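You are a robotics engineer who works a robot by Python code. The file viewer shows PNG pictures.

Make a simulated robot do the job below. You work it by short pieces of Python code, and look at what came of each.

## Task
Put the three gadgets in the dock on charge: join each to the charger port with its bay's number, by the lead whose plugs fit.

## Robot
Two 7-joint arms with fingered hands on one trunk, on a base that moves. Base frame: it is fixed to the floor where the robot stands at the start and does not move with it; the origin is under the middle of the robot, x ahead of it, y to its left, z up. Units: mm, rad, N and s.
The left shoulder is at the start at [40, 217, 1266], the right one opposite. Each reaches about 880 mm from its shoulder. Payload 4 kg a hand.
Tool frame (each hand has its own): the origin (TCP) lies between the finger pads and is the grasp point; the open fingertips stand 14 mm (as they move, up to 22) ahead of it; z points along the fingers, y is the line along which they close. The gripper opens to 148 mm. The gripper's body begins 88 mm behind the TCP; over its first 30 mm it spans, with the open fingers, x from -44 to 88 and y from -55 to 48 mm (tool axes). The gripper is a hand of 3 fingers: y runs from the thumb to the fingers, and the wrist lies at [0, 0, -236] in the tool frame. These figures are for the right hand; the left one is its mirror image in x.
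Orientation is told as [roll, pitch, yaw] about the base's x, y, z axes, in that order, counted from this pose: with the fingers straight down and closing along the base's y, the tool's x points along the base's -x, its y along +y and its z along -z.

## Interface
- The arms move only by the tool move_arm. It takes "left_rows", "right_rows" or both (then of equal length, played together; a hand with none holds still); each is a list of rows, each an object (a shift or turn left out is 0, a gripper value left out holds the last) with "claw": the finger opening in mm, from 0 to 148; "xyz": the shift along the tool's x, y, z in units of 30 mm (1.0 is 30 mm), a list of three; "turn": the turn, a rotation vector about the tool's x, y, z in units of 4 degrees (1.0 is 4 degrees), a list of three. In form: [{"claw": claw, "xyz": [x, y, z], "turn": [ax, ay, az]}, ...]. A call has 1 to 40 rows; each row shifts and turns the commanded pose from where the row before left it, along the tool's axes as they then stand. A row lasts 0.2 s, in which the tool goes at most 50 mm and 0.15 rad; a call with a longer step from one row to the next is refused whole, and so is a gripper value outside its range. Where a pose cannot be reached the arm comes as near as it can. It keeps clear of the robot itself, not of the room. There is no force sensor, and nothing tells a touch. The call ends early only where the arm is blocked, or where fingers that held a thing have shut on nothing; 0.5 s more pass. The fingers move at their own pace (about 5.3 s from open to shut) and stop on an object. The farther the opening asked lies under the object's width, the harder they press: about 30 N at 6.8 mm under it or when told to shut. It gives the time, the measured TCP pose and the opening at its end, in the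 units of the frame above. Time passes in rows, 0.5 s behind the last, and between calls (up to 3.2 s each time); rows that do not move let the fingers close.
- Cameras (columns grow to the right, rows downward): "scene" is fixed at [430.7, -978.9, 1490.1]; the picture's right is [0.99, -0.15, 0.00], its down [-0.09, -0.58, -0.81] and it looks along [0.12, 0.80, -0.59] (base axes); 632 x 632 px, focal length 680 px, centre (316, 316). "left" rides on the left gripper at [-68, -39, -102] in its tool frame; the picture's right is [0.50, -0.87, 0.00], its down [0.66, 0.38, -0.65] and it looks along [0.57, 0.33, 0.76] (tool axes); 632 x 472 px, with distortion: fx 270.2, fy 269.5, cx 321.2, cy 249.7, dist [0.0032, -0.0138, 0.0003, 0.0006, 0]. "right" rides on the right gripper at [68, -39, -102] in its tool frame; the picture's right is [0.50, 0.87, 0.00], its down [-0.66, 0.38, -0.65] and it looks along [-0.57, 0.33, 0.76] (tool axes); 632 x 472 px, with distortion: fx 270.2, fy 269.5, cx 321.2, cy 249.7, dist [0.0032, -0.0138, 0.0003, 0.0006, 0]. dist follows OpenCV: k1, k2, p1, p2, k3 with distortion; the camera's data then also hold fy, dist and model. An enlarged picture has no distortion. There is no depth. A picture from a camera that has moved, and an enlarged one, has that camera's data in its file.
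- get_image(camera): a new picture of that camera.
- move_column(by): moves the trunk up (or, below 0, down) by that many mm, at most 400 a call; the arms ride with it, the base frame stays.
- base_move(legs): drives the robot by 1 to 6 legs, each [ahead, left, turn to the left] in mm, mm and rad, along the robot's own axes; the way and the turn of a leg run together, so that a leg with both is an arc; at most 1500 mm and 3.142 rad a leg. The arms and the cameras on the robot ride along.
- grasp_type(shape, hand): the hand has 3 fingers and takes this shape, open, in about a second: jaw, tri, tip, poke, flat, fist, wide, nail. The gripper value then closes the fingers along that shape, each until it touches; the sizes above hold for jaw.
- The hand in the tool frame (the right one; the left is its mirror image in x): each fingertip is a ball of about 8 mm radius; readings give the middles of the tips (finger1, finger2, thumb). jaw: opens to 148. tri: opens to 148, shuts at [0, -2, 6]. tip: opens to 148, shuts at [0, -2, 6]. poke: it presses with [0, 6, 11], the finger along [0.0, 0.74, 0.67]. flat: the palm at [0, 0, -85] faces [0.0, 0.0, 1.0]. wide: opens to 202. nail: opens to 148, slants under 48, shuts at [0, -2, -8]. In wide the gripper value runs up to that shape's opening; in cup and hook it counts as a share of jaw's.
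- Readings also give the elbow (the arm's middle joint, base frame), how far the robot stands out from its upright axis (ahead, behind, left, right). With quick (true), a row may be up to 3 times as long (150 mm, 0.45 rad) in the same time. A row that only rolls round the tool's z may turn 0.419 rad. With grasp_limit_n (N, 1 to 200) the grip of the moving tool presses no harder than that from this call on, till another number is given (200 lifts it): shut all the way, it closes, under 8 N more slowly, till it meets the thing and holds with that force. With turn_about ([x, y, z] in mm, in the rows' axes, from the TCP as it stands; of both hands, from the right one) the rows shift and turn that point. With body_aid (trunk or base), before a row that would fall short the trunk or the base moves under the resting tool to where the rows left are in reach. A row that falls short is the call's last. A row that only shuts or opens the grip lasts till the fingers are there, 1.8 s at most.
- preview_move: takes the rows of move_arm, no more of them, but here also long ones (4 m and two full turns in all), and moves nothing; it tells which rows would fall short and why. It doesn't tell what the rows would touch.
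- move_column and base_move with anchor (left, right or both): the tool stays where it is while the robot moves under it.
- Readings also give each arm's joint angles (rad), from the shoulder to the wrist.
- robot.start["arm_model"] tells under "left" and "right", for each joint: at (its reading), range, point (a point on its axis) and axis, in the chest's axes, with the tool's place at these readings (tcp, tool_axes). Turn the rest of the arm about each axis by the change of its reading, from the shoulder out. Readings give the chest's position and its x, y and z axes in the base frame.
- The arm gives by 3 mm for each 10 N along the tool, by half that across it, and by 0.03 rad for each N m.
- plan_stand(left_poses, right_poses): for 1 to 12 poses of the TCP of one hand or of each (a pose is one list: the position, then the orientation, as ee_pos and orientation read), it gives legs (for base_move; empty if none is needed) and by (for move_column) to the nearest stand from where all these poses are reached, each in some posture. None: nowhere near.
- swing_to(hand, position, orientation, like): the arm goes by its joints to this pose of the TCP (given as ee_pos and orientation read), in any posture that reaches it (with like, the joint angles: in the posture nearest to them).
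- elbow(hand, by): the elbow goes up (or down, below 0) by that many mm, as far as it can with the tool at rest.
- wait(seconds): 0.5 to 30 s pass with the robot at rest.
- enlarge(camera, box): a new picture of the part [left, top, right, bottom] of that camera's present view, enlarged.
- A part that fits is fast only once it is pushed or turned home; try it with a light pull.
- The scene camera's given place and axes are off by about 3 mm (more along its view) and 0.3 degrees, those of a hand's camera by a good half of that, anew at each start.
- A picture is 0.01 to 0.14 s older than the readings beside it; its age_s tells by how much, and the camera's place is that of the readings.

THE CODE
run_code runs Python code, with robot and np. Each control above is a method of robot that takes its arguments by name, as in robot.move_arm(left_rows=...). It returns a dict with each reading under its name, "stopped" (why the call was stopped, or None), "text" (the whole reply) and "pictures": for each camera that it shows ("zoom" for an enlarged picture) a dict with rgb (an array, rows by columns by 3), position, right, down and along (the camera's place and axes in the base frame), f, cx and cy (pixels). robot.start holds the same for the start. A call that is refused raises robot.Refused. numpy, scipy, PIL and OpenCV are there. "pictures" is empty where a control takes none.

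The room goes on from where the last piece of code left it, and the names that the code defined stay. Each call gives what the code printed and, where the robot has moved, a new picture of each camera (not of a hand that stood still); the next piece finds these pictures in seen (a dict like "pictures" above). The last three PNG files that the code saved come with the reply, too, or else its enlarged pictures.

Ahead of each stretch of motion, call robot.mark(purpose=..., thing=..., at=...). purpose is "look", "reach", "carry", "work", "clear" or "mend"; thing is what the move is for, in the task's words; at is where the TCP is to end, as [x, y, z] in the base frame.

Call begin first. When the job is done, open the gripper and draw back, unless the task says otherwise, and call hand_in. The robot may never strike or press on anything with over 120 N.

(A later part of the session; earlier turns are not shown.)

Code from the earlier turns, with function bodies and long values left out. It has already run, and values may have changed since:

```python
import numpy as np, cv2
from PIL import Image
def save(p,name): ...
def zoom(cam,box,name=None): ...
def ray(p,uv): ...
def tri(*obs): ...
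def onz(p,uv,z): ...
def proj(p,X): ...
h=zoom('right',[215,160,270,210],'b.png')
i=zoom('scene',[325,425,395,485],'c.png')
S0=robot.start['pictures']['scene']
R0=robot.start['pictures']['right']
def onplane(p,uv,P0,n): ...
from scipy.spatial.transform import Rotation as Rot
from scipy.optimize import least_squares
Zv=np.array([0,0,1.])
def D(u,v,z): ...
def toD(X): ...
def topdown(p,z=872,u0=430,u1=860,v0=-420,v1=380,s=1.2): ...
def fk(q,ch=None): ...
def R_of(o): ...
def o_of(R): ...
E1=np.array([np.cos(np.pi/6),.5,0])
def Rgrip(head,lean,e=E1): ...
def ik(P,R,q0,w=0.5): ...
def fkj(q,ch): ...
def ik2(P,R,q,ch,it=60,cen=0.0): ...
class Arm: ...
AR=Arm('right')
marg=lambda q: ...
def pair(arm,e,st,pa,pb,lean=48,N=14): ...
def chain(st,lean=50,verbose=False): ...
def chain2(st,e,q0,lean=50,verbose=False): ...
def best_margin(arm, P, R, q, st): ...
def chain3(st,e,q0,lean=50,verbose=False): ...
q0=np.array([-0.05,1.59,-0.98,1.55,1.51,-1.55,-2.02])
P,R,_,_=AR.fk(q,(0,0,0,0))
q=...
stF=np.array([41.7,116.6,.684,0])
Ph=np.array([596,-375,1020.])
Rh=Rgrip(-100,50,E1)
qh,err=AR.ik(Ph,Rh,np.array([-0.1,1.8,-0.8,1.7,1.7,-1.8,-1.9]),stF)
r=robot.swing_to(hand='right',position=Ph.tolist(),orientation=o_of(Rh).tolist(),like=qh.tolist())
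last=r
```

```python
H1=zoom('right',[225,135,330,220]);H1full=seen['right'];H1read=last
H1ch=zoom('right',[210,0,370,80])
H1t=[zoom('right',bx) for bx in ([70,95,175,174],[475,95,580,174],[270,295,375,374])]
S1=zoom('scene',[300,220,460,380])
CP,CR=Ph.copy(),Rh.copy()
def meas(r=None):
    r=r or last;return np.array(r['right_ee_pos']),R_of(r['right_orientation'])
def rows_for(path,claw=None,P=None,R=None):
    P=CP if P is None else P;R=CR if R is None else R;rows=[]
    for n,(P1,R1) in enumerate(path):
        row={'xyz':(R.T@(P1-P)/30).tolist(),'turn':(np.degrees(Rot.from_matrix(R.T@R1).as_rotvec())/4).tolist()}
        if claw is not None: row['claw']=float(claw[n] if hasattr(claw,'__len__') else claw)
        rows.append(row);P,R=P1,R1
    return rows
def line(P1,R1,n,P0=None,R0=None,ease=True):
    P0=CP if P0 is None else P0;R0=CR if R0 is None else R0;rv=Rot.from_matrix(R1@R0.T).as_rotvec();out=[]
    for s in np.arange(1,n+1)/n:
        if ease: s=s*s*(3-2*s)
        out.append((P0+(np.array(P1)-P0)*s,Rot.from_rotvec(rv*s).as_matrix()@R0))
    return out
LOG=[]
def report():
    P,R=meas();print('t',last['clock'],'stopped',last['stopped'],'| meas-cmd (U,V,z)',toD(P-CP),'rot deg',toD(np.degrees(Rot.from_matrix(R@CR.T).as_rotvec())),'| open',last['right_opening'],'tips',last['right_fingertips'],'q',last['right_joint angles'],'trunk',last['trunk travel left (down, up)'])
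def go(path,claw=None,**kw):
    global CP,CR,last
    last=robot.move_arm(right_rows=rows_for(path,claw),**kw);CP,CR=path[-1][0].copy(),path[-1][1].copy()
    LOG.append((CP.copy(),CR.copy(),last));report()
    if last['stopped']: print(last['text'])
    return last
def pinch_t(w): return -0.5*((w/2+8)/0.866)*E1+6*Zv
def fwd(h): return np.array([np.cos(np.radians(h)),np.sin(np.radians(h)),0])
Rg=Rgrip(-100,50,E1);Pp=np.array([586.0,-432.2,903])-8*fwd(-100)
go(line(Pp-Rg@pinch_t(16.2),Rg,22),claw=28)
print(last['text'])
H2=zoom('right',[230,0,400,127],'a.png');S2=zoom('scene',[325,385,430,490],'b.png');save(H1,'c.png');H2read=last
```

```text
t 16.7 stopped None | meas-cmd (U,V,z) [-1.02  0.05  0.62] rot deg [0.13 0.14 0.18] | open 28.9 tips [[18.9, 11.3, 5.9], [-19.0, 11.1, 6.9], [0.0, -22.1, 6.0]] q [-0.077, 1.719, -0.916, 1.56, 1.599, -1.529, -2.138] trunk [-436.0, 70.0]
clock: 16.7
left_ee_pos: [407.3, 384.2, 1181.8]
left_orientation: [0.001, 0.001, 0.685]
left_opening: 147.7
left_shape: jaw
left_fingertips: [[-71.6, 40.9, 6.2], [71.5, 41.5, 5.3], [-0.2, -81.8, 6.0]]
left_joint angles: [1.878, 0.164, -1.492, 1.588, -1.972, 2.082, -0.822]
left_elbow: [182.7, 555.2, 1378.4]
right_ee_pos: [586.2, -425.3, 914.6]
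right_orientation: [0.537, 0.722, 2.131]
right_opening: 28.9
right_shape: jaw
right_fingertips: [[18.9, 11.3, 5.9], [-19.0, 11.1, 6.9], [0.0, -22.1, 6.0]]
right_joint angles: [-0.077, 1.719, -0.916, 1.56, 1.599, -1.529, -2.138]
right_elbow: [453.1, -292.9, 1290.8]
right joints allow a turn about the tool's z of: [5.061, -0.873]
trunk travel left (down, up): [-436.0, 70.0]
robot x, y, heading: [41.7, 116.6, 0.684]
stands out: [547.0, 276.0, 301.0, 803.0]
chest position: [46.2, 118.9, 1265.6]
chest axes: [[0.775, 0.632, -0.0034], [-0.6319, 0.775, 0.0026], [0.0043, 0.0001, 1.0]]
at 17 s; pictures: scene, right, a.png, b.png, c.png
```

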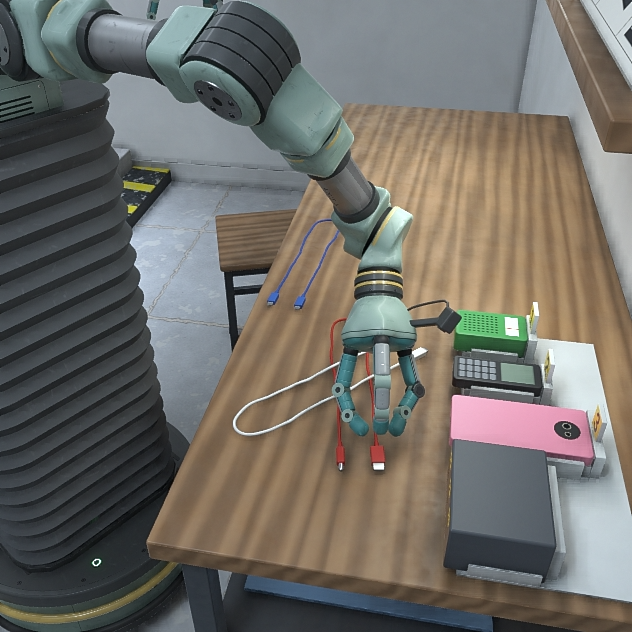

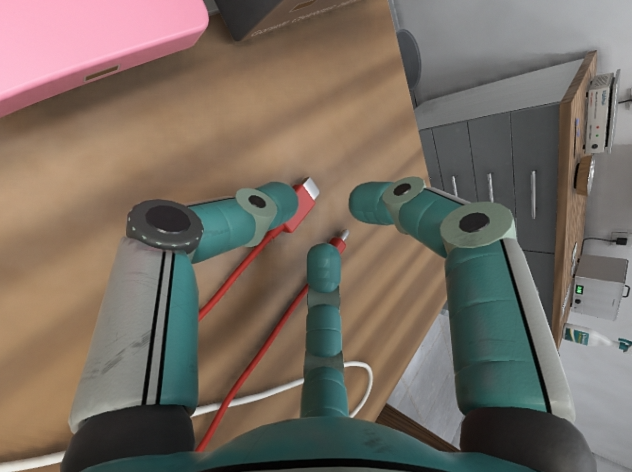

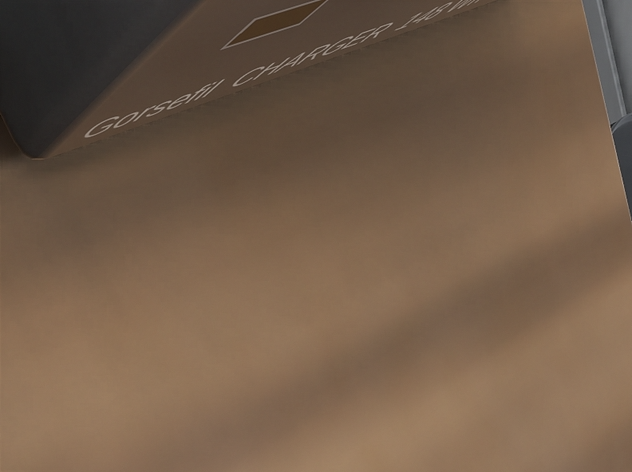

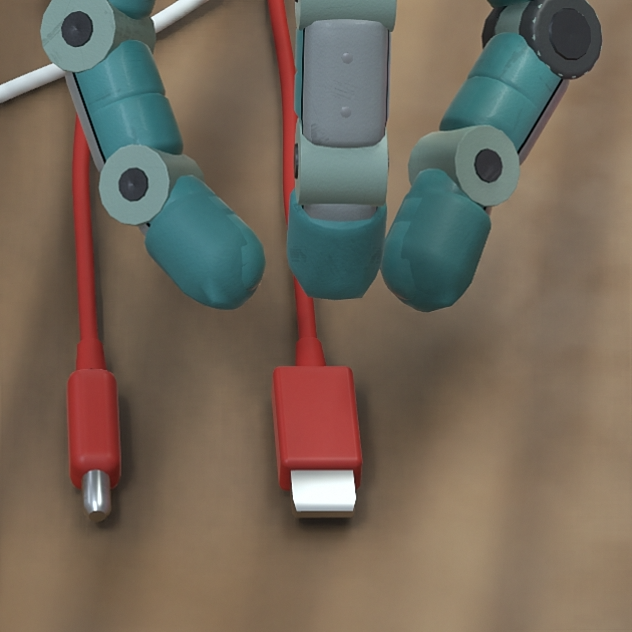

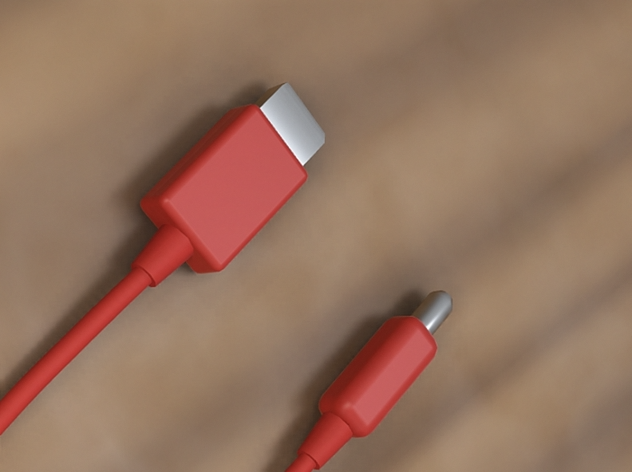

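```python
H2ch=H2;H2full=seen['right']
H2=zoom('right',[250,165,390,295]);H2p=zoom('right',[60,40,165,119])
def circ(im,p,X,r,col=(255,255,0)):
    v=X-p['position'];dd=np.linalg.norm(v);v=v/dd;a1=np.cross(v,p['down']);a1/=np.linalg.norm(a1);a2=np.cross(v,a1)
    rr=r*np.sqrt(1-(r/dd)**2);cc=X-v*r*r/dd
    pts=np.array([proj(p,cc+rr*(np.cos(t)*a1+np.sin(t)*a2)) for t in np.linspace(0,2*np.pi,48)])
    cv2.polylines(im,[np.round((pts-0.5)*16).astype(np.int32)],True,col,1,cv2.LINE_AA,4)
def tips_world(r=None):
    r=r or last;P,R=meas(r);return [P+R@np.array(t) for t in r['right_fingertips']]
for p,nm in ((H2,'a.png'),(S2,'b.png')):
    im=p['rgb'].copy()
    for X in tips_world(): circ(im,p,X,8)
    Image.fromarray(im).save(nm)
save(H2p,'c.png')
P,R=meas();print(R.T@(H2['position']-P),R.T@H2['along'],R.T@H2['right'],H2['f'],H2['cx'],H2['cy'])
P,R=meas(H1read);print(R.T@(H1['position']-P),R.T@H1['along'],R.T@H1['right'])
P,R=meas(robot.start);print(R.T@(R0['position']-P),R.T@R0['along'],R.T@R0['right'])
```

```text
[  68.38  -40.31 -102.16] [-0.57  0.33  0.76] [ 0.5   0.87 -0.  ] 978.7 320.4 307.8
[  66.62  -40.61 -101.67] [-0.57  0.33  0.76] [ 0.5   0.87 -0.  ]
[  68.43  -38.03 -103.21] [-0.57  0.33  0.76] [0.5  0.87 0.  ]
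at 17 s; pictures: a.png, b.png, c.png
```

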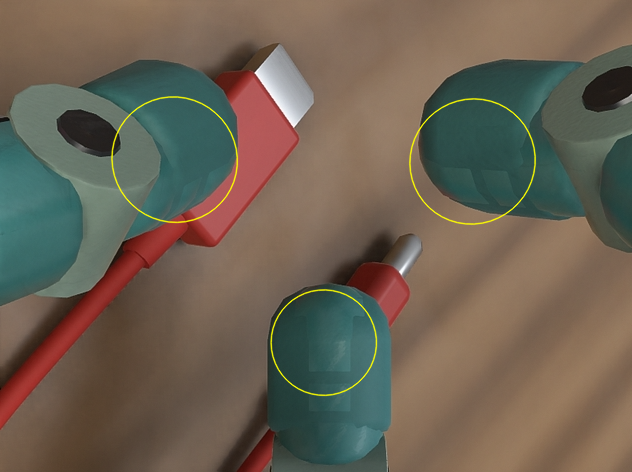

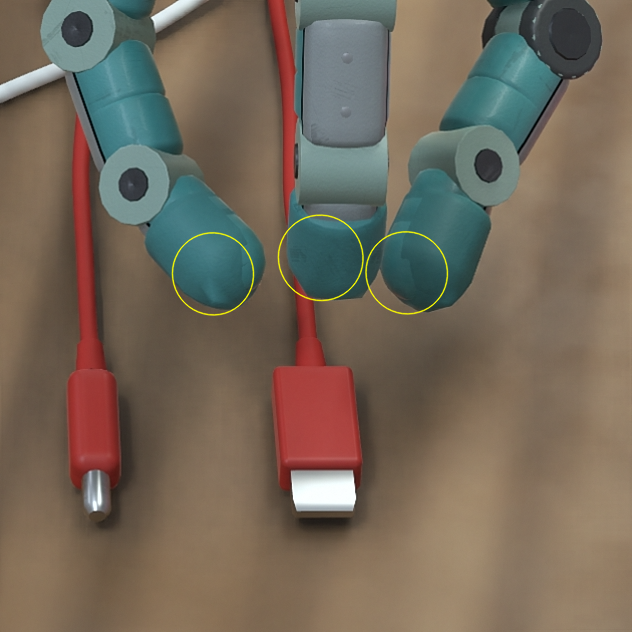

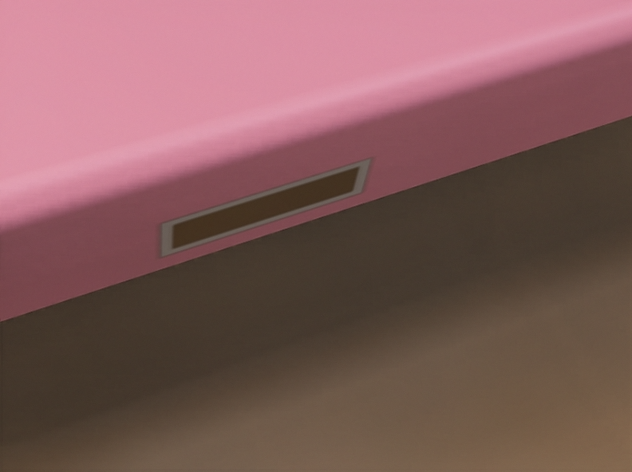

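```python
from scipy.spatial import ConvexHull
from scipy.ndimage import map_coordinates,gaussian_filter
def projN(p,X):
    v=np.atleast_2d(X)-p['position'];zz=v@p['along']
    return np.c_[p['cx']+p['f']*(v@p['right'])/zz,p['cy']+p['f']*(v@p['down'])/zz]
# plug frame: origin = middle of body's front face, x forward, y left, z up
_d=np.array([[np.cos(e)*np.cos(t),np.cos(e)*np.sin(t),np.sin(e)] for e in np.radians([0,30,60]) for t in np.radians([0,30,60,90])]+[[0,0,1]])
def rbox(L,W,T,r):
    return np.vstack([(np.array([L/2-r,W/2-r,T/2-r])+r*_d)*[sx,sy,sz] for sx in(-1,1) for sy in(-1,1) for sz in(-1,1)])-[L/2,0,0]
def Rplug(hd,pitch=0,roll=0): return Rot.from_euler('ZYX',[hd,-pitch,roll],degrees=True).as_matrix()
def hull(p,X):
    uv=projN(p,X);H=ConvexHull(uv);return uv[H.vertices],H.equations
def edges(p,X,rng_=10,step=5,thr=12,keep=None):
    vs,_=hull(p,X);im=gaussian_filter(p['rgb'].astype(float),(0.8,0.8,0));out=[]
    for a_,b_ in zip(vs,np.roll(vs,-1,0)):
        L=np.linalg.norm(b_-a_)
        if L<8: continue
        t=(b_-a_)/L;nrm=np.array([t[1],-t[0]])
        for s in np.arange(3,L-2,step):
            ks=np.arange(-rng_-4,rng_+4.1,0.5);q=a_+t*s+ks[:,None]*nrm
            if q.min()<1 or q[:,0].max()>im.shape[1]-1 or q[:,1].max()>im.shape[0]-1: continue
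            col=np.stack([map_coordinates(im[...,c_],[q[:,1]-.5,q[:,0]-.5],order=1) for c_ in range(3)],1)
            g_=np.linalg.norm(col[10:-6]-col[6:-10],axis=1)
            if keep is not None: g_=g_*keep(col[2:-14],col[14:-2])
            k_=g_.argmax()
            if g_[k_]>thr: out.append(q[8+k_])
    return np.array(out).reshape(-1,2)
def sdist(p,X,pts):
    _,eq=hull(p,X);return (pts@eq[:,:2].T+eq[:,2]).max(1) if len(pts) else np.zeros(0)
isred=lambda c:(c[:,0]>1.9*c[:,1])&(c[:,0]>70)
isblue=lambda c:(c[:,2]>1.3*c[:,1])&(c[:,2]>1.5*c[:,0])
iswood=lambda c:(c[:,0]>c[:,1])&(c[:,1]>c[:,2]*1.05)&(c[:,0]<1.6*c[:,1])
iswhite=lambda c:(c.min(1)>110)&(c[:,2]>0.85*c[:,0])
kred=lambda i_,o_:isred(i_)&iswood(o_)
def overlay(p,Xs,pts=None,name=None,col=(0,255,255)):
    im=p['rgb'].copy()
    for X in Xs:
        vs,_=hull(p,X);cv2.polylines(im,[np.round((vs-.5)*16).astype(np.int32)],True,col,1,cv2.LINE_AA,4)
    if pts is not None:
        for q in pts: cv2.circle(im,(int(q[0]),int(q[1])),1,(255,255,0),-1)
    if name: Image.fromarray(im).save(name)
    return im
def fit_table(pics,x0,keep,rr=1.0,fixdims=False,fixz=False):
    x=np.array(x0,float)
    mk=lambda x:rbox(x[4],x[5],x[6],rr)@Rplug(x[3]).T+[x[0],x[1],x[2]+x[6]/2]
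    w=np.array([0,0,100*fixz,0,*([100*fixdims]*3)])+0.05
    for rg in (22,12,6,3):
        E=[edges(p,mk(x),rg,keep=keep) for p in pics]
        s=least_squares(lambda x:np.r_[np.concatenate([sdist(p,mk(x),e) for p,e in zip(pics,E)]),w*(x-x0)],x,loss='soft_l1',f_scale=1.0,diff_step=None);x=s.x
    print(x,[len(e) for e in E],[round(float(np.sqrt(np.mean(sdist(p,mk(x),e)**2))),2) for p,e in zip(pics,E)])
    return x,mk(x),E
x0=[582.5,-452.2,870.5,-100,26,16.5,8.5]
x,X,E=fit_table([H1,H2],x0,kred);overlay(H1,[X],E[0],'a.png');overlay(H2,[X],E[1],'b.png')
x,X,E=fit_table([H1,H2,h],x0,kred);overlay(h,[X],E[2],'c.png')
x,X,E=fit_table([H1,S2],x0,kred)
x,X,E=fit_table([h,S2],x0,kred)
print(CR.T@(H2['position']-CP),Rh.T@(H1['position']-Ph),CR.T@H2['along']*100,Rh.T@H1['along']*100,CR.T@H2['right']*100)
```

```text
[ 580.92 -455.83  867.36  -98.7    26.85   15.66   10.52] [66, 37] [0.86, 0.72]
[ 582.12 -453.15  870.99  -98.75   25.74   16.06    8.22] [63, 27, 63] [0.64, 1.05, 0.73]
[ 583.43 -451.64  874.52  -98.68   25.43   15.77    8.6 ] [64, 41] [0.28, 1.12]
[ 583.93 -453.12  868.22  -98.48   26.04   16.03    8.66] [65, 42] [0.74, 1.11]
[  68.22  -39.28 -102.7 ] [  65.54  -39.71 -102.1 ] [-56.58  32.95  75.59] [-56.58  32.91  75.6 ] [50.25 86.45 -0.06]
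at 17 s; pictures: a.png, b.png, c.png
```

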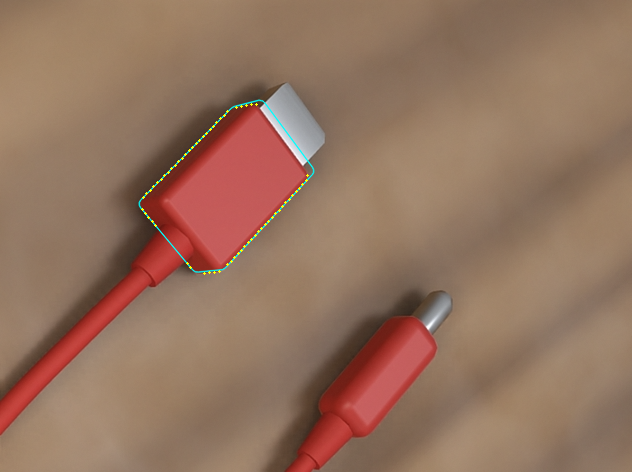

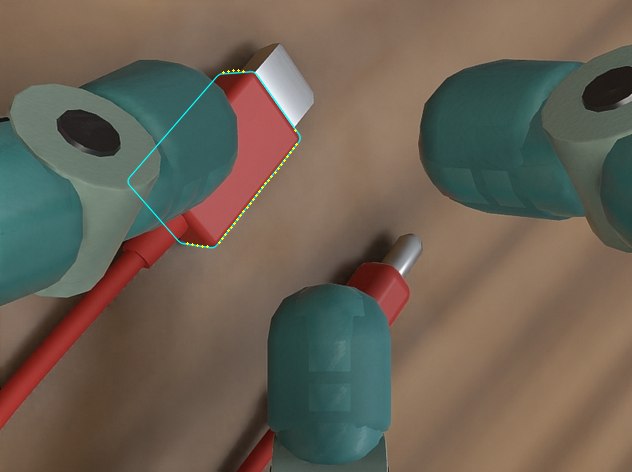

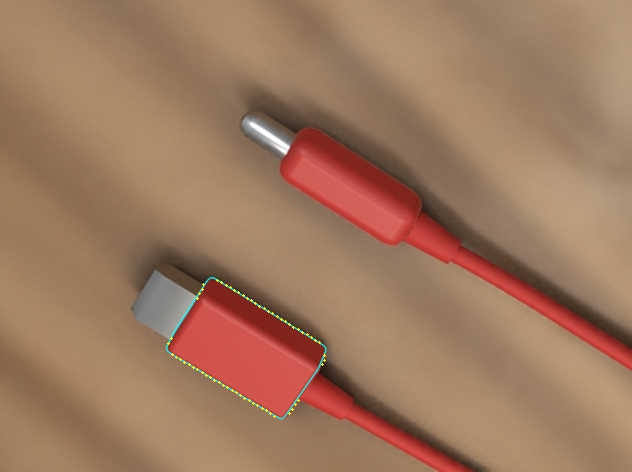

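```python
def shifted(p,du,dv):
    q=dict(p);q['cx']=p['cx']+du;q['cy']=p['cy']+dv;return q
ismetal=lambda c:(np.ptp(c,axis=1)<35)&(c.min(1)>90)
kred2=lambda i_,o_:isred(i_)&(iswood(o_)|ismetal(o_))
x0=[582.5,-452.2,870.5,-98.7,26,16,8.5]
x,X,E=fit_table([shifted(H2,4.5,-5),shifted(S2,13.5,-6)],x0,kred2);overlay(shifted(H2,4.5,-5),[X],E[0],'a.png');overlay(shifted(S2,13.5,-6),[X],E[1],'b.png')
x,X,E=fit_table([shifted(H2,4.5,-5),shifted(S2,13.5,-6)],x0,kred2,fixdims=True)
x,X,E=fit_table([shifted(H2,4.5,-5)],x0,kred2,fixdims=True)
x,X,E=fit_table([H1],x0,kred2,fixdims=True)
x,X,E=fit_table([H1,H2],x0,kred2)
x,X,E=fit_table([H1,H2,h],x0,kred2)
print(meas()[0],CP)
```

```text
[ 580.52 -455.18  874.63  -98.77   30.63   16.49    1.73] [45, 50] [0.87, 0.96]
[ 580.89 -454.76  868.59  -98.38   26.     16.      8.5 ] [51, 40] [1.1, 1.09]
[ 583.13 -453.    872.08  -98.92   26.     16.      8.5 ] [51] [0.22]
[ 582.05 -453.53  871.08  -98.8    26.     16.      8.5 ] [78] [0.3]
[ 581.17 -455.11  867.91  -98.72   26.3    15.72   10.16] [80, 50] [1.46, 1.57]
[ 582.14 -453.37  870.67  -98.63   25.76   15.71    8.93] [79, 33, 71] [0.69, 1.82, 1.11]
[ 586.2 -425.3  914.6] [ 587.15 -425.68  913.98]
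at 17 s; pictures: a.png, b.png
```

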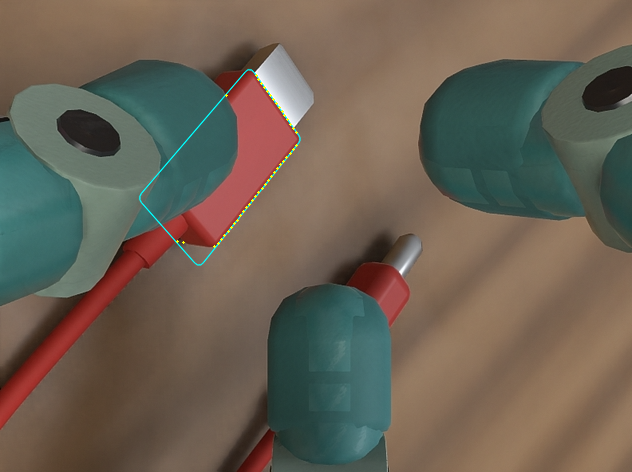

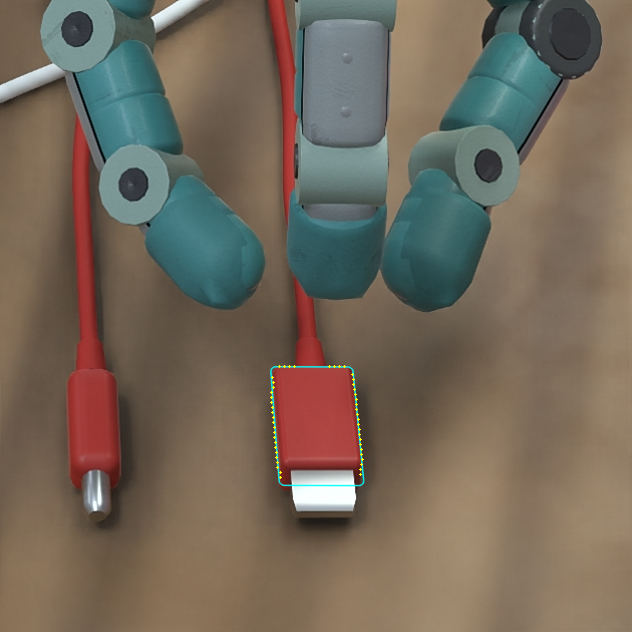

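```python
Rg=Rgrip(-98.7,50,E1);Pp=np.array([585.1,-434.1,881.0])
go(line(Pp-Rg@pinch_t(16),Rg,5))
def szoom(X,name=None,size=105,dv=0):
    u,v=proj(S0,X);u=int(round(u-size/2));v=int(round(v-size/2+dv));return zoom('scene',[u,v,u+size,v+size],name)
H3=zoom('right',[250,165,390,295],'a.png');S3=zoom('scene',[325,385,430,490],'b.png');H3read=last
```

```text
t 18.1 stopped None | meas-cmd (U,V,z) [-0.07  0.53  0.77] rot deg [ 0.09 -0.12 -0.09] | open 28.7 tips [[18.9, 11.3, 5.9], [-19.0, 11.1, 6.9], [0.0, -22.1, 6.0]] q [-0.091, 1.67, -0.932, 1.515, 1.534, -1.484, -2.15] trunk [-436.0, 70.0]
at 18 s; pictures: scene, right, a.png, b.png
```

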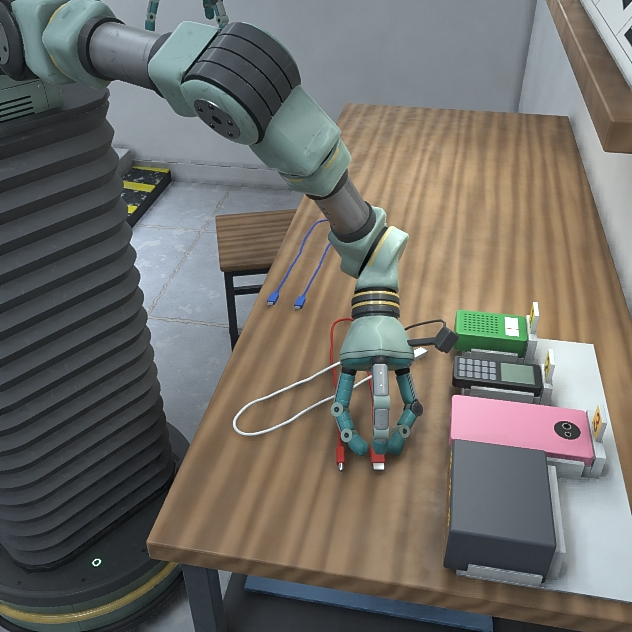

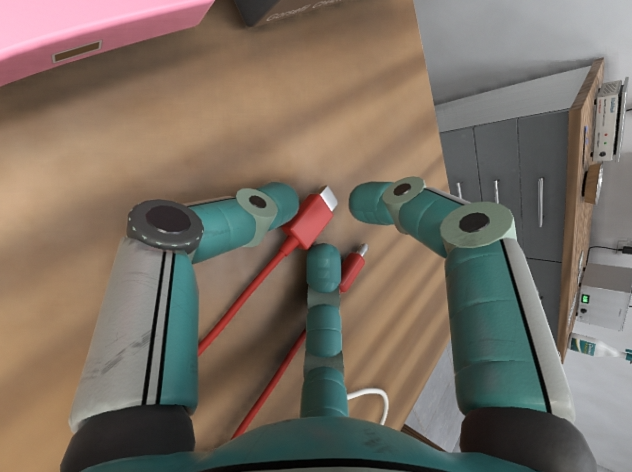

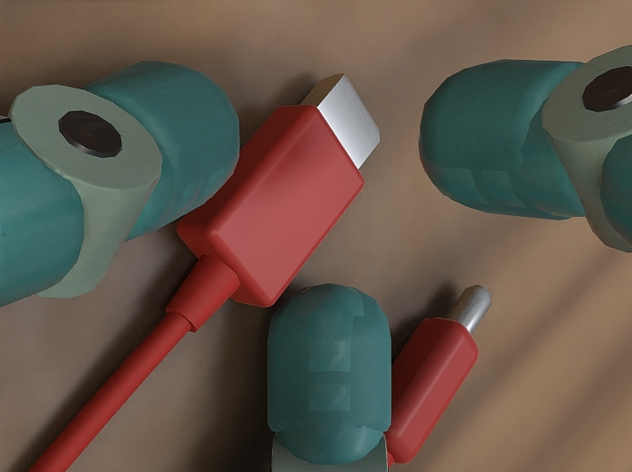

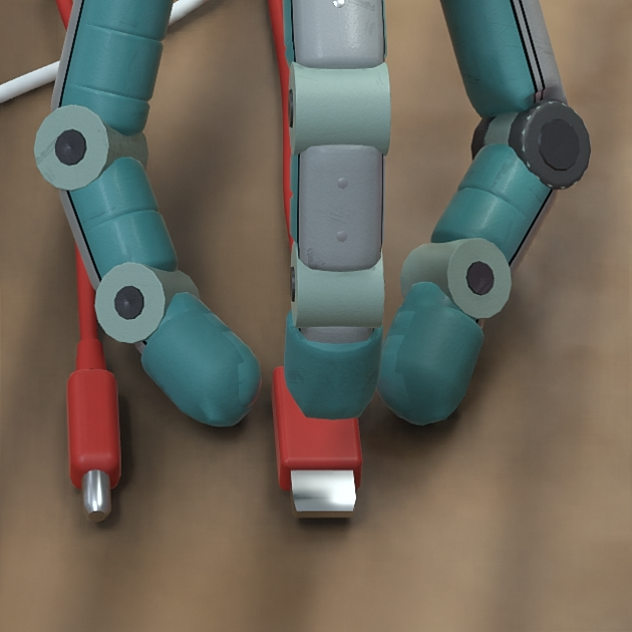

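```python
def fit_table(pics,x0,keep,rr=1.0,fixdims=False,fixz=False,rgs=(22,12,6,3)):
    x=np.array(x0,float);keeps=keep if isinstance(keep,list) else [keep]*len(pics)
    mk=lambda x:rbox(x[4],x[5],x[6],rr)@Rplug(x[3]).T+[x[0],x[1],x[2]+x[6]/2]
    w=np.array([0,0,100*fixz,0,*([100*fixdims]*3)])+0.05
    for rg in rgs:
        E=[edges(p,mk(x),rg,keep=kp) for p,kp in zip(pics,keeps)]
        s=least_squares(lambda x:np.r_[np.concatenate([sdist(p,mk(x),e) for p,e in zip(pics,E)]),w*(x-x0)],x,loss='soft_l1',f_scale=max(1.0,rg/4));x=s.x
    print(x,[len(e) for e in E],[round(float(np.sqrt(np.mean(sdist(p,mk(x),e)**2))),2) for p,e in zip(pics,E)])
    return x,mk(x),E
for Hh,Ss,rd in ((H2,S2,H2read),(H3,S3,H3read)):
    print('tips pred',[proj(Hh,X) for X in tips_world(rd)],[proj(Ss,X) for X in tips_world(rd)])
    tw=tips_world(rd);print('pinch',(tw[1]+tw[2])/2)
t2=np.mean([proj(H2,X) for X in tips_world(H2read)],0)+[4.5,-5];dH=t2-np.mean([proj(H3,X) for X in tips_world()],0)
s2=np.mean([proj(S2,X) for X in tips_world(H2read)[1:]],0)+[13.5,-6]+[-4.5,116];dS=s2-np.mean([proj(S3,X) for X in tips_world()[1:]],0);print(dH,dS)
x,X,E=fit_table([shifted(H3,*dH)],x0,kred2,fixdims=True);overlay(shifted(H3,*dH),[X],E[0],'a.png')
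x,X,E=fit_table([shifted(H3,*dH)],x,kred2,fixz=True)
x,X,E=fit_table([shifted(H3,*dH),shifted(S2,*dS)],x0,[kred2,kred]);overlay(shifted(S2,*dS),[X],E[1],'b.png')
x,X,E=fit_table([i],x0,kred,fixz=True)
x,X,E=fit_table([h],x0,kred,fixz=True)
```

```text
tips pred [array([471.95, 162.09]), array([323.78, 342.51]), array([175.25, 160.22])] [array([320.67, 257.77]), array([212.97, 273.83]), array([406.67, 272.77])]
pinch [ 586.55 -423.18  902.05]
tips pred [array([466.75, 147.42]), array([318.82, 329.64]), array([169.89, 144.89])] [array([320.89, 375.57]), array([212.63, 388.68]), array([404.88, 384.51])]
pinch [ 585.37 -432.8   880.15]
[9.67 9.29] [10.07 -3.29]
[ 584.18 -453.59  873.61  -98.38   26.     16.      8.5 ] [76] [0.47]
[ 584.34 -453.46  873.61  -98.14   25.89   15.72    8.8 ] [75] [0.34]
[ 581.46 -455.78  869.06  -98.01   26.85   16.07    9.35] [75, 42] [0.51, 1.3]
[ 583.84 -451.75  870.5   -98.6    25.81   15.96    8.74] [81] [0.22]
[ 582.56 -453.03  870.5   -98.51   25.99   16.23    8.17] [66] [0.61]
at 18 s; pictures: a.png, b.png
```

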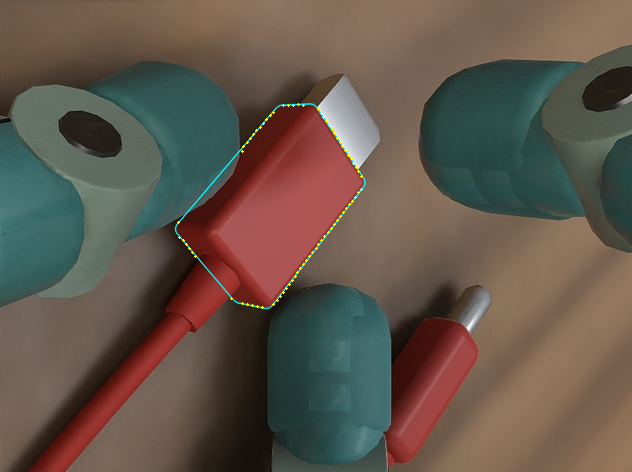

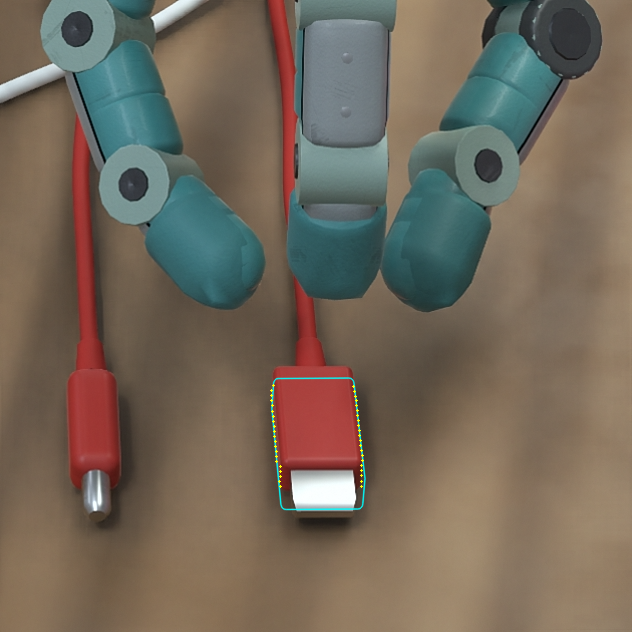

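```python
def track(p0,p1,box,search=40):
    l_,t_,r_,b_=box;g0=p0['rgb'].astype(np.float32);g1=p1['rgb'].astype(np.float32)
    L,T=max(0,l_-search),max(0,t_-search)
    m_=cv2.matchTemplate(g1[T:b_+search,L:r_+search],g0[t_:b_,l_:r_],cv2.TM_CCOEFF_NORMED);y,x=np.unravel_index(m_.argmax(),m_.shape)
    sub=lambda a,b,c:0.5*(a-c)/(a-2*b+c)
    dx=sub(*m_[y,x-1:x+2]) if 0<x<m_.shape[1]-1 else 0;dy=sub(*m_[y-1:y+2,x]) if 0<y<m_.shape[0]-1 else 0
    return np.array([x+dx+L-l_,y+dy+T-t_,m_.max()])
dP=np.array([-0.8,0.12,-1.0])
go(line(CP+dP,CR,2))
H4=zoom('right',[250,165,390,295],'a.png');S4=zoom('scene',[325,385,430,490],'b.png')
Xp=np.array([583,-448,879.])
print('plug in hand cam',track(H3,H4,(260,70,385,220)),'free',proj(H3,Xp-dP)-proj(H3,Xp))
print('fingers in hand cam',track(H3,H4,(20,80,160,200)),track(H3,H4,(275,300,385,460)),track(H3,H4,(500,60,620,200)))
print('scene',track(S3,S4,(100,265,200,340)),track(S3,S4,(400,235,515,330)),track(S3,S4,(290,230,385,350)),'free',proj(S3,Xp+dP)-proj(S3,Xp))
print('H2->H3 fingers',track(H2,H3,(20,80,160,200)),track(H2,H3,(275,300,385,460)),track(H2,H3,(500,60,620,200)))
```

```text
t 18.9 stopped None | meas-cmd (U,V,z) [-0.1   0.29  1.07] rot deg [ 0.02 -0.21 -0.09] | open 27.0 tips [[18.9, 11.3, 5.9], [-19.0, 11.1, 6.9], [-0.1, -21.1, 6.3]] q [-0.093, 1.672, -0.935, 1.522, 1.531, -1.48, -2.145] trunk [-436.0, 70.0]
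plug in hand cam [-2.78 -7.35  0.99] free [ 1.65 -3.87]
fingers in hand cam [9.05 2.27 0.98] [-0.11 -0.04  1.  ] [0.   0.04 1.  ]
scene [-6.27 -0.14  0.99] [-10.17   0.96   0.99] [-7.05 -0.25  0.98] free [-4.39  3.48]
H2->H3 fingers [1.57 1.15 0.98] [-0.21 -0.03  0.97] [0.02 0.11 0.99]
at 19 s; pictures: scene, a.png, b.png
```

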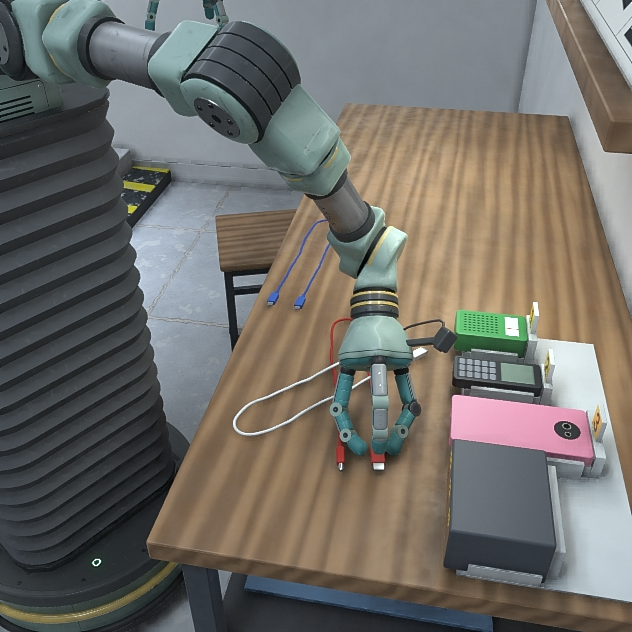

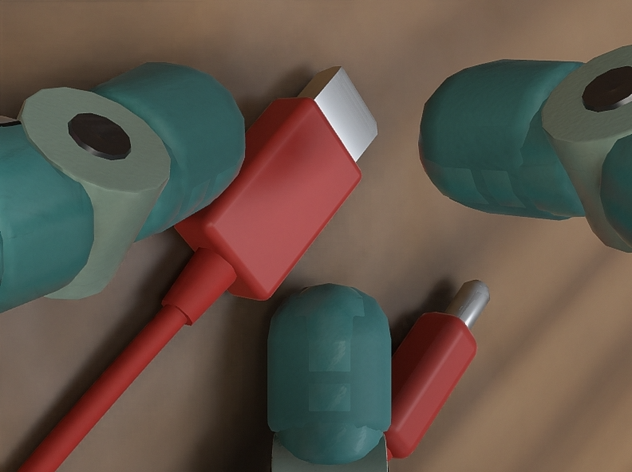

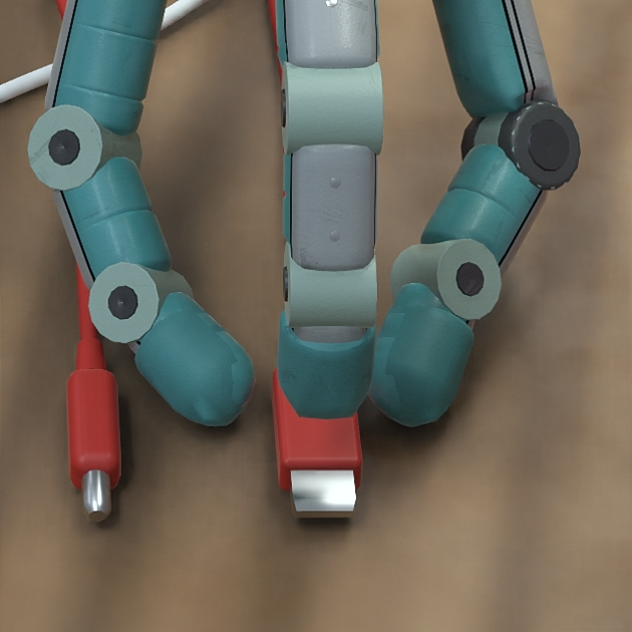

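```python
go([(CP,CR)],claw=0,grasp_limit_n=25)
H5=zoom('right',[250,165,390,295],'a.png');S5=zoom('scene',[325,385,430,490],'b.png')
```

```text
t 21.0 stopped stopped in row 1 (right hand): the held thing left the tool; the commanded pose is now the measured one | meas-cmd (U,V,z) [-0.19  0.57  1.37] rot deg [-0.01 -0.04 -0.26] | open 0.0 tips [[-8.9, -4.3, -1.5], [-5.6, 9.3, 6.3], [0.9, -10.0, 8.4]] q [-0.093, 1.672, -0.934, 1.52, 1.532, -1.482, -2.147] trunk [-436.0, 70.0]
clock: 21.0
left_ee_pos: [407.1, 384.7, 1181.8]
left_orientation: [-0.001, 0.001, 0.685]
left_opening: 147.7
left_shape: jaw
left_fingertips: [[-71.6, 40.9, 6.2], [71.5, 41.5, 5.3], [-0.2, -81.8, 6.0]]
left_joint angles: [1.878, 0.164, -1.492, 1.588, -1.972, 2.082, -0.822]
left_elbow: [182.7, 555.2, 1378.4]
right_ee_pos: [584.1, -434.7, 892.3]
right_orientation: [0.537, 0.726, 2.146]
right_opening: 0.0
right_shape: jaw
right_fingertips: [[-8.9, -4.3, -1.5], [-5.6, 9.3, 6.3], [0.9, -10.0, 8.4]]
right_joint angles: [-0.093, 1.672, -0.934, 1.52, 1.532, -1.482, -2.147]
right_elbow: [456.7, -297.3, 1278.1]
right joints allow a turn about the tool's z of: [5.061, -0.698]
trunk travel left (down, up): [-436.0, 70.0]
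robot x, y, heading: [41.7, 116.6, 0.684]
stands out: [547.0, 276.0, 302.0, 805.0]
chest position: [46.0, 119.2, 1264.7]
chest axes: [[0.7749, 0.632, -0.0035], [-0.632, 0.7749, 0.0021], [0.004, 0.0006, 1.0]]
stopped in row 1 (right hand): the held thing left the tool; the commanded pose is now the measured one
at 21 s; pictures: scene, right, a.png, b.png
```

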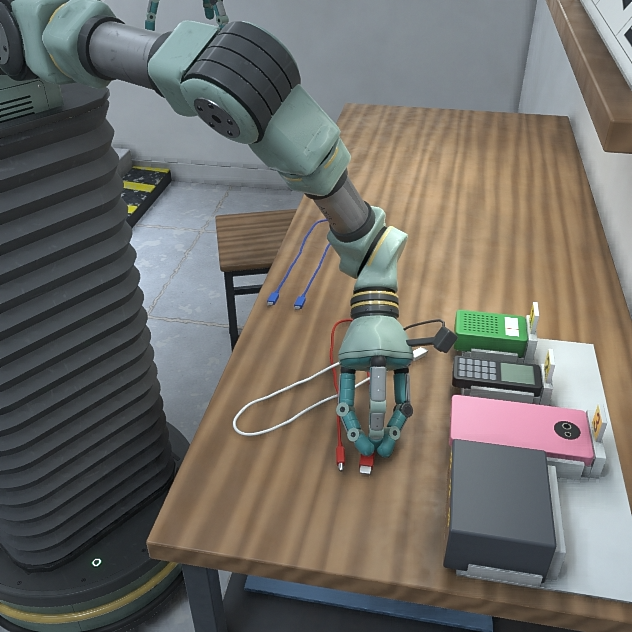

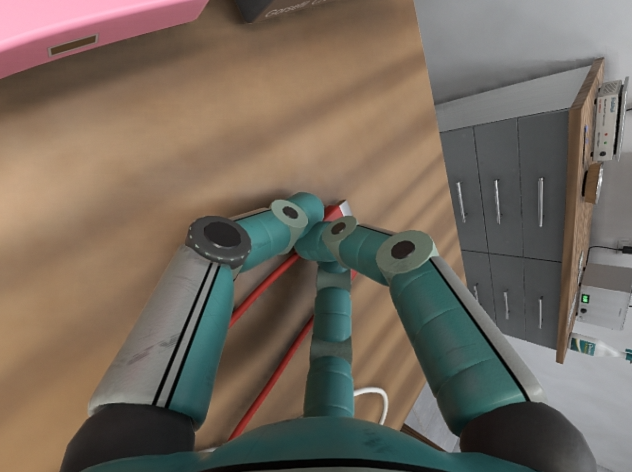

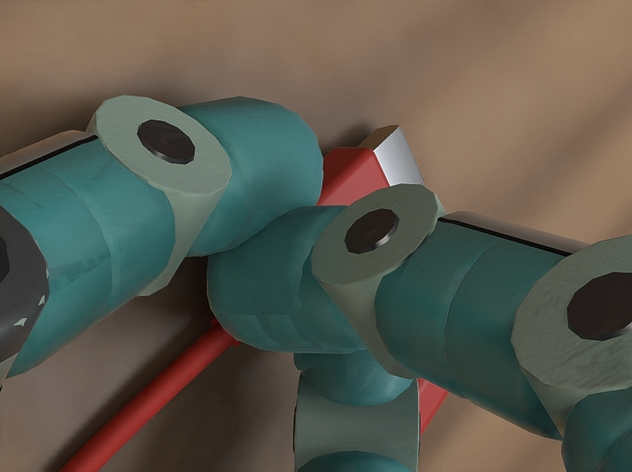

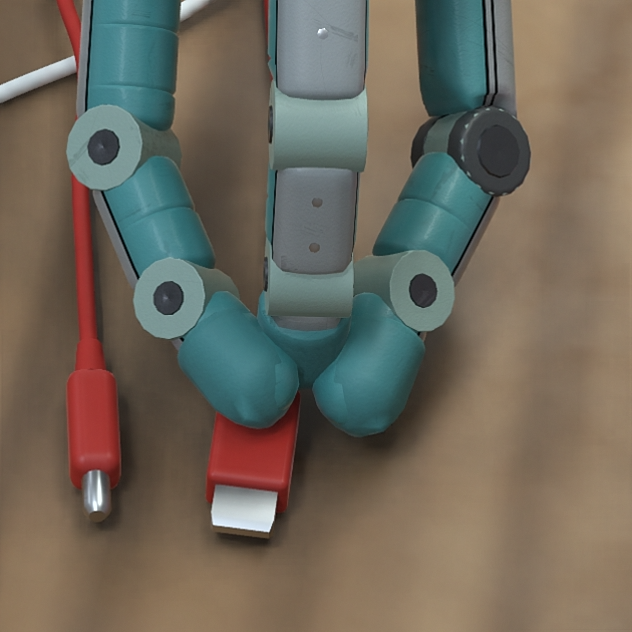

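```python
CP,CR=meas()
xi,Xi,_=fit_table([S2],[583.8,-451.7,870.5,-98.6,26,16,8.5],kred,fixdims=True,fixz=True,rgs=(6,3))
xh,Xh,_=fit_table([H3],[584,-453,873,-98.6,26,16,8.5],kred2,fixdims=True)
def moved(p,d):
    q=dict(p);q['position']=p['position']+d;return q
def disc(p,uv,r=30,thr=70):
    u,v=uv;im=p['rgb'][max(0,v-r):v+r,max(0,u-r):u+r].astype(int);m_=((im[...,1]<thr)&(im[...,1]-im[...,0]<12)).astype(np.uint8)
    n,lab,st_,cen=cv2.connectedComponentsWithStats(m_);k_=1+st_[1:,4].argmax();return cen[k_]+[max(0,u-r)+.5,max(0,v-r)+.5]
dh=disc(H3,(91,134),40,80);ds=disc(S3,(480,278),22,85);print(dh,ds)
rayd=ray(H3,(280,200))[1]
for dd in (-6,-4,-2,0,2):
    Hc=moved(H3,xi[:3]-xh[:3]+dd*rayd)
    Hf=dict(Hc);Hf.update(f=270.2,fy=269.5,cx=321.2,cy=249.7,dist=R0['dist'])
    print(dd,'thumb DIP disc',tri((Hc,dh),(S3,ds)),'PIP',tri((Hf,(167,218)),(S3,(558,142))),'ball',tri((Hc,(178,138)),(S3,(423,380))))
save(zoom('scene',[345,420,405,480]),'a.png')
crop=lambda p,bx,s:Image.fromarray(p['rgb'][bx[1]:bx[3],bx[0]:bx[2]]).resize((int((bx[2]-bx[0])*s),int((bx[3]-bx[1])*s)),Image.BICUBIC)
im=np.array(crop(S2,(90,110,530,330),2.4)).astype(float);Image.fromarray(np.clip((im-20)*1.9,0,255).astype(np.uint8)).save('b.png')
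im=np.array(crop(H3,(0,40,632,472),1.6)).astype(float);Image.fromarray(np.clip((im-20)*2.4,0,255).astype(np.uint8)).save('c.png')
```

```text
[ 583.91 -451.69  870.5   -98.55   26.     16.      8.5 ] [51] [0.65]
[ 582.69 -453.08  874.8   -98.5    26.     16.      8.5 ] [75] [0.4]
[ 90.84 133.82] [480.16 278.33]
-6 thumb DIP disc (array([ 622.91, -421.37,  892.9 ]), [0.61, 0.61]) PIP (array([ 645.89, -395.87,  902.63]), [1.38, 1.38]) ball (array([ 608.1 , -433.89,  879.76]), [0.34, 0.34])
-4 thumb DIP disc (array([ 622.73, -421.51,  893.14]), [0.48, 0.48]) PIP (array([ 645.46, -396.45,  903.34]), [1.17, 1.17]) ball (array([ 607.99, -433.94,  879.89]), [0.43, 0.43])
-2 thumb DIP disc (array([ 622.55, -421.65,  893.38]), [0.34, 0.34]) PIP (array([ 645.03, -397.03,  904.04]), [0.97, 0.97]) ball (array([ 607.88, -433.98,  880.01]), [0.53, 0.53])
0 thumb DIP disc (array([ 622.37, -421.78,  893.62]), [0.21, 0.21]) PIP (array([ 644.6 , -397.6 ,  904.74]), [0.76, 0.76]) ball (array([ 607.77, -434.03,  880.14]), [0.62, 0.62])
2 thumb DIP disc (array([ 622.18, -421.92,  893.87]), [0.08, 0.08]) PIP (array([ 644.17, -398.18,  905.45]), [0.55, 0.55]) ball (array([ 607.66, -434.07,  880.26]), [0.72, 0.72])
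at 22 s; pictures: a.png, b.png, c.png
```

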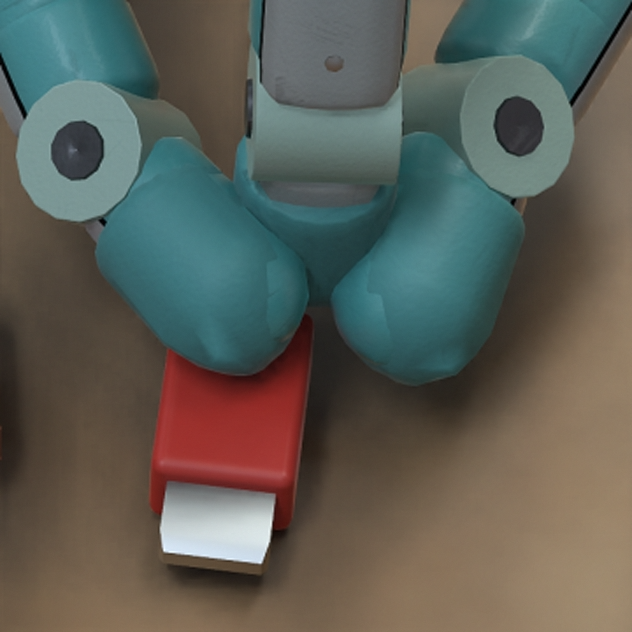

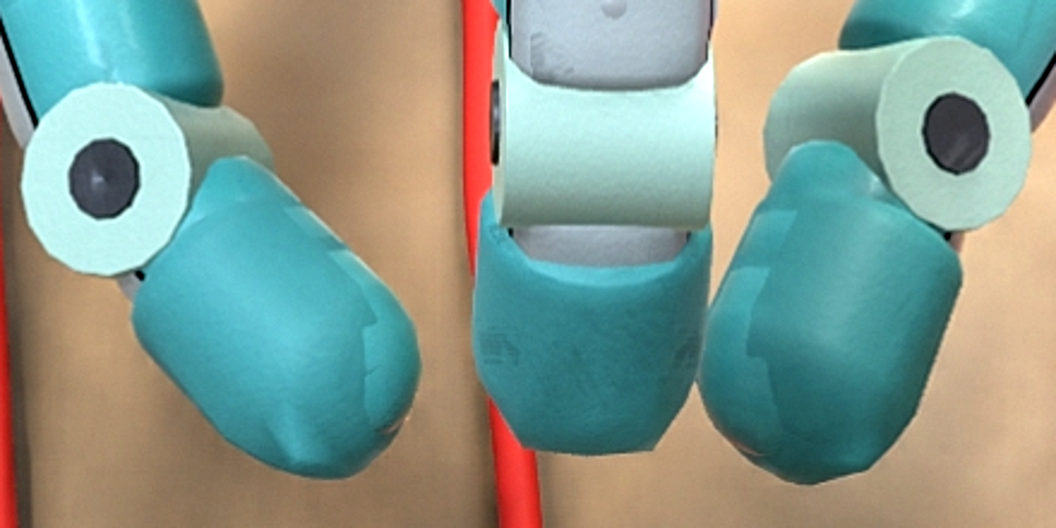

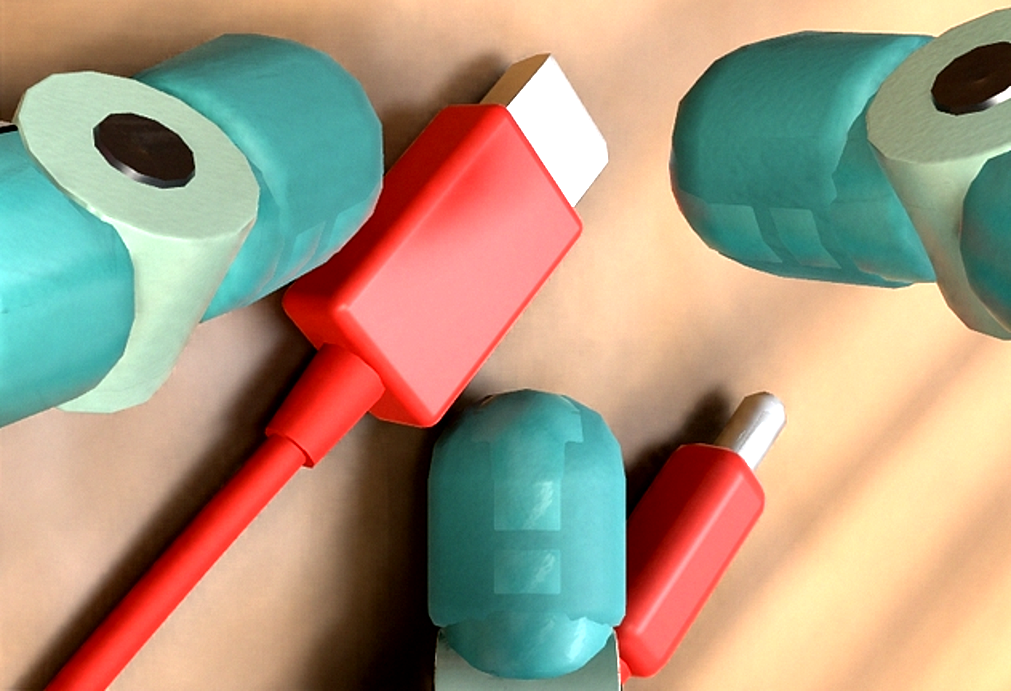

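```python
xn,Xn,E=fit_table([S5],[570,-454,870.5,-106,26,16,8.5],kred,fixdims=True,fixz=True);overlay(S5,[Xn],E[0],'c.png')
# offset scene-frame -> commanded frame, from the first try
pin_s=xi[:3]-21*fwd(xi[3]);OFF=np.array([584.5,-434.0,881.0])-pin_s;print('OFF',OFF)
robot.mark(purpose='mend',thing='red lead, wide plug',at=[576,-437,892])
Rg=Rgrip(xn[3],50,E1);Pp=xn[:3]-21*fwd(xn[3])+OFF
P1=CP+[0,0,12]
path=[(CP+[0,0,7],CR),(P1,CR)]+line(Pp+[0,0,13]-Rg@pinch_t(16),Rg,9,P1,CR)
go(path,claw=27)
H6=zoom('right',[250,165,390,295],'a.png');S6=zoom('scene',[315,385,420,490],'b.png')
```

```text
[ 569.   -451.99  870.5  -108.99   26.     16.      8.5 ] [33] [0.5]
OFF [-2.53 -3.07 10.5 ]
t 24.4 stopped None | meas-cmd (U,V,z) [-0.38  0.27 -1.43] rot deg [0.05 0.14 0.27] | open 26.3 tips [[17.9, 9.9, 5.3], [-18.8, 10.3, 6.2], [0.2, -21.2, 5.7]] q [-0.08, 1.672, -0.901, 1.447, 1.716, -1.58, -2.124] trunk [-436.0, 70.0]
at 24 s; pictures: scene, right, c.png, a.png, b.png
```

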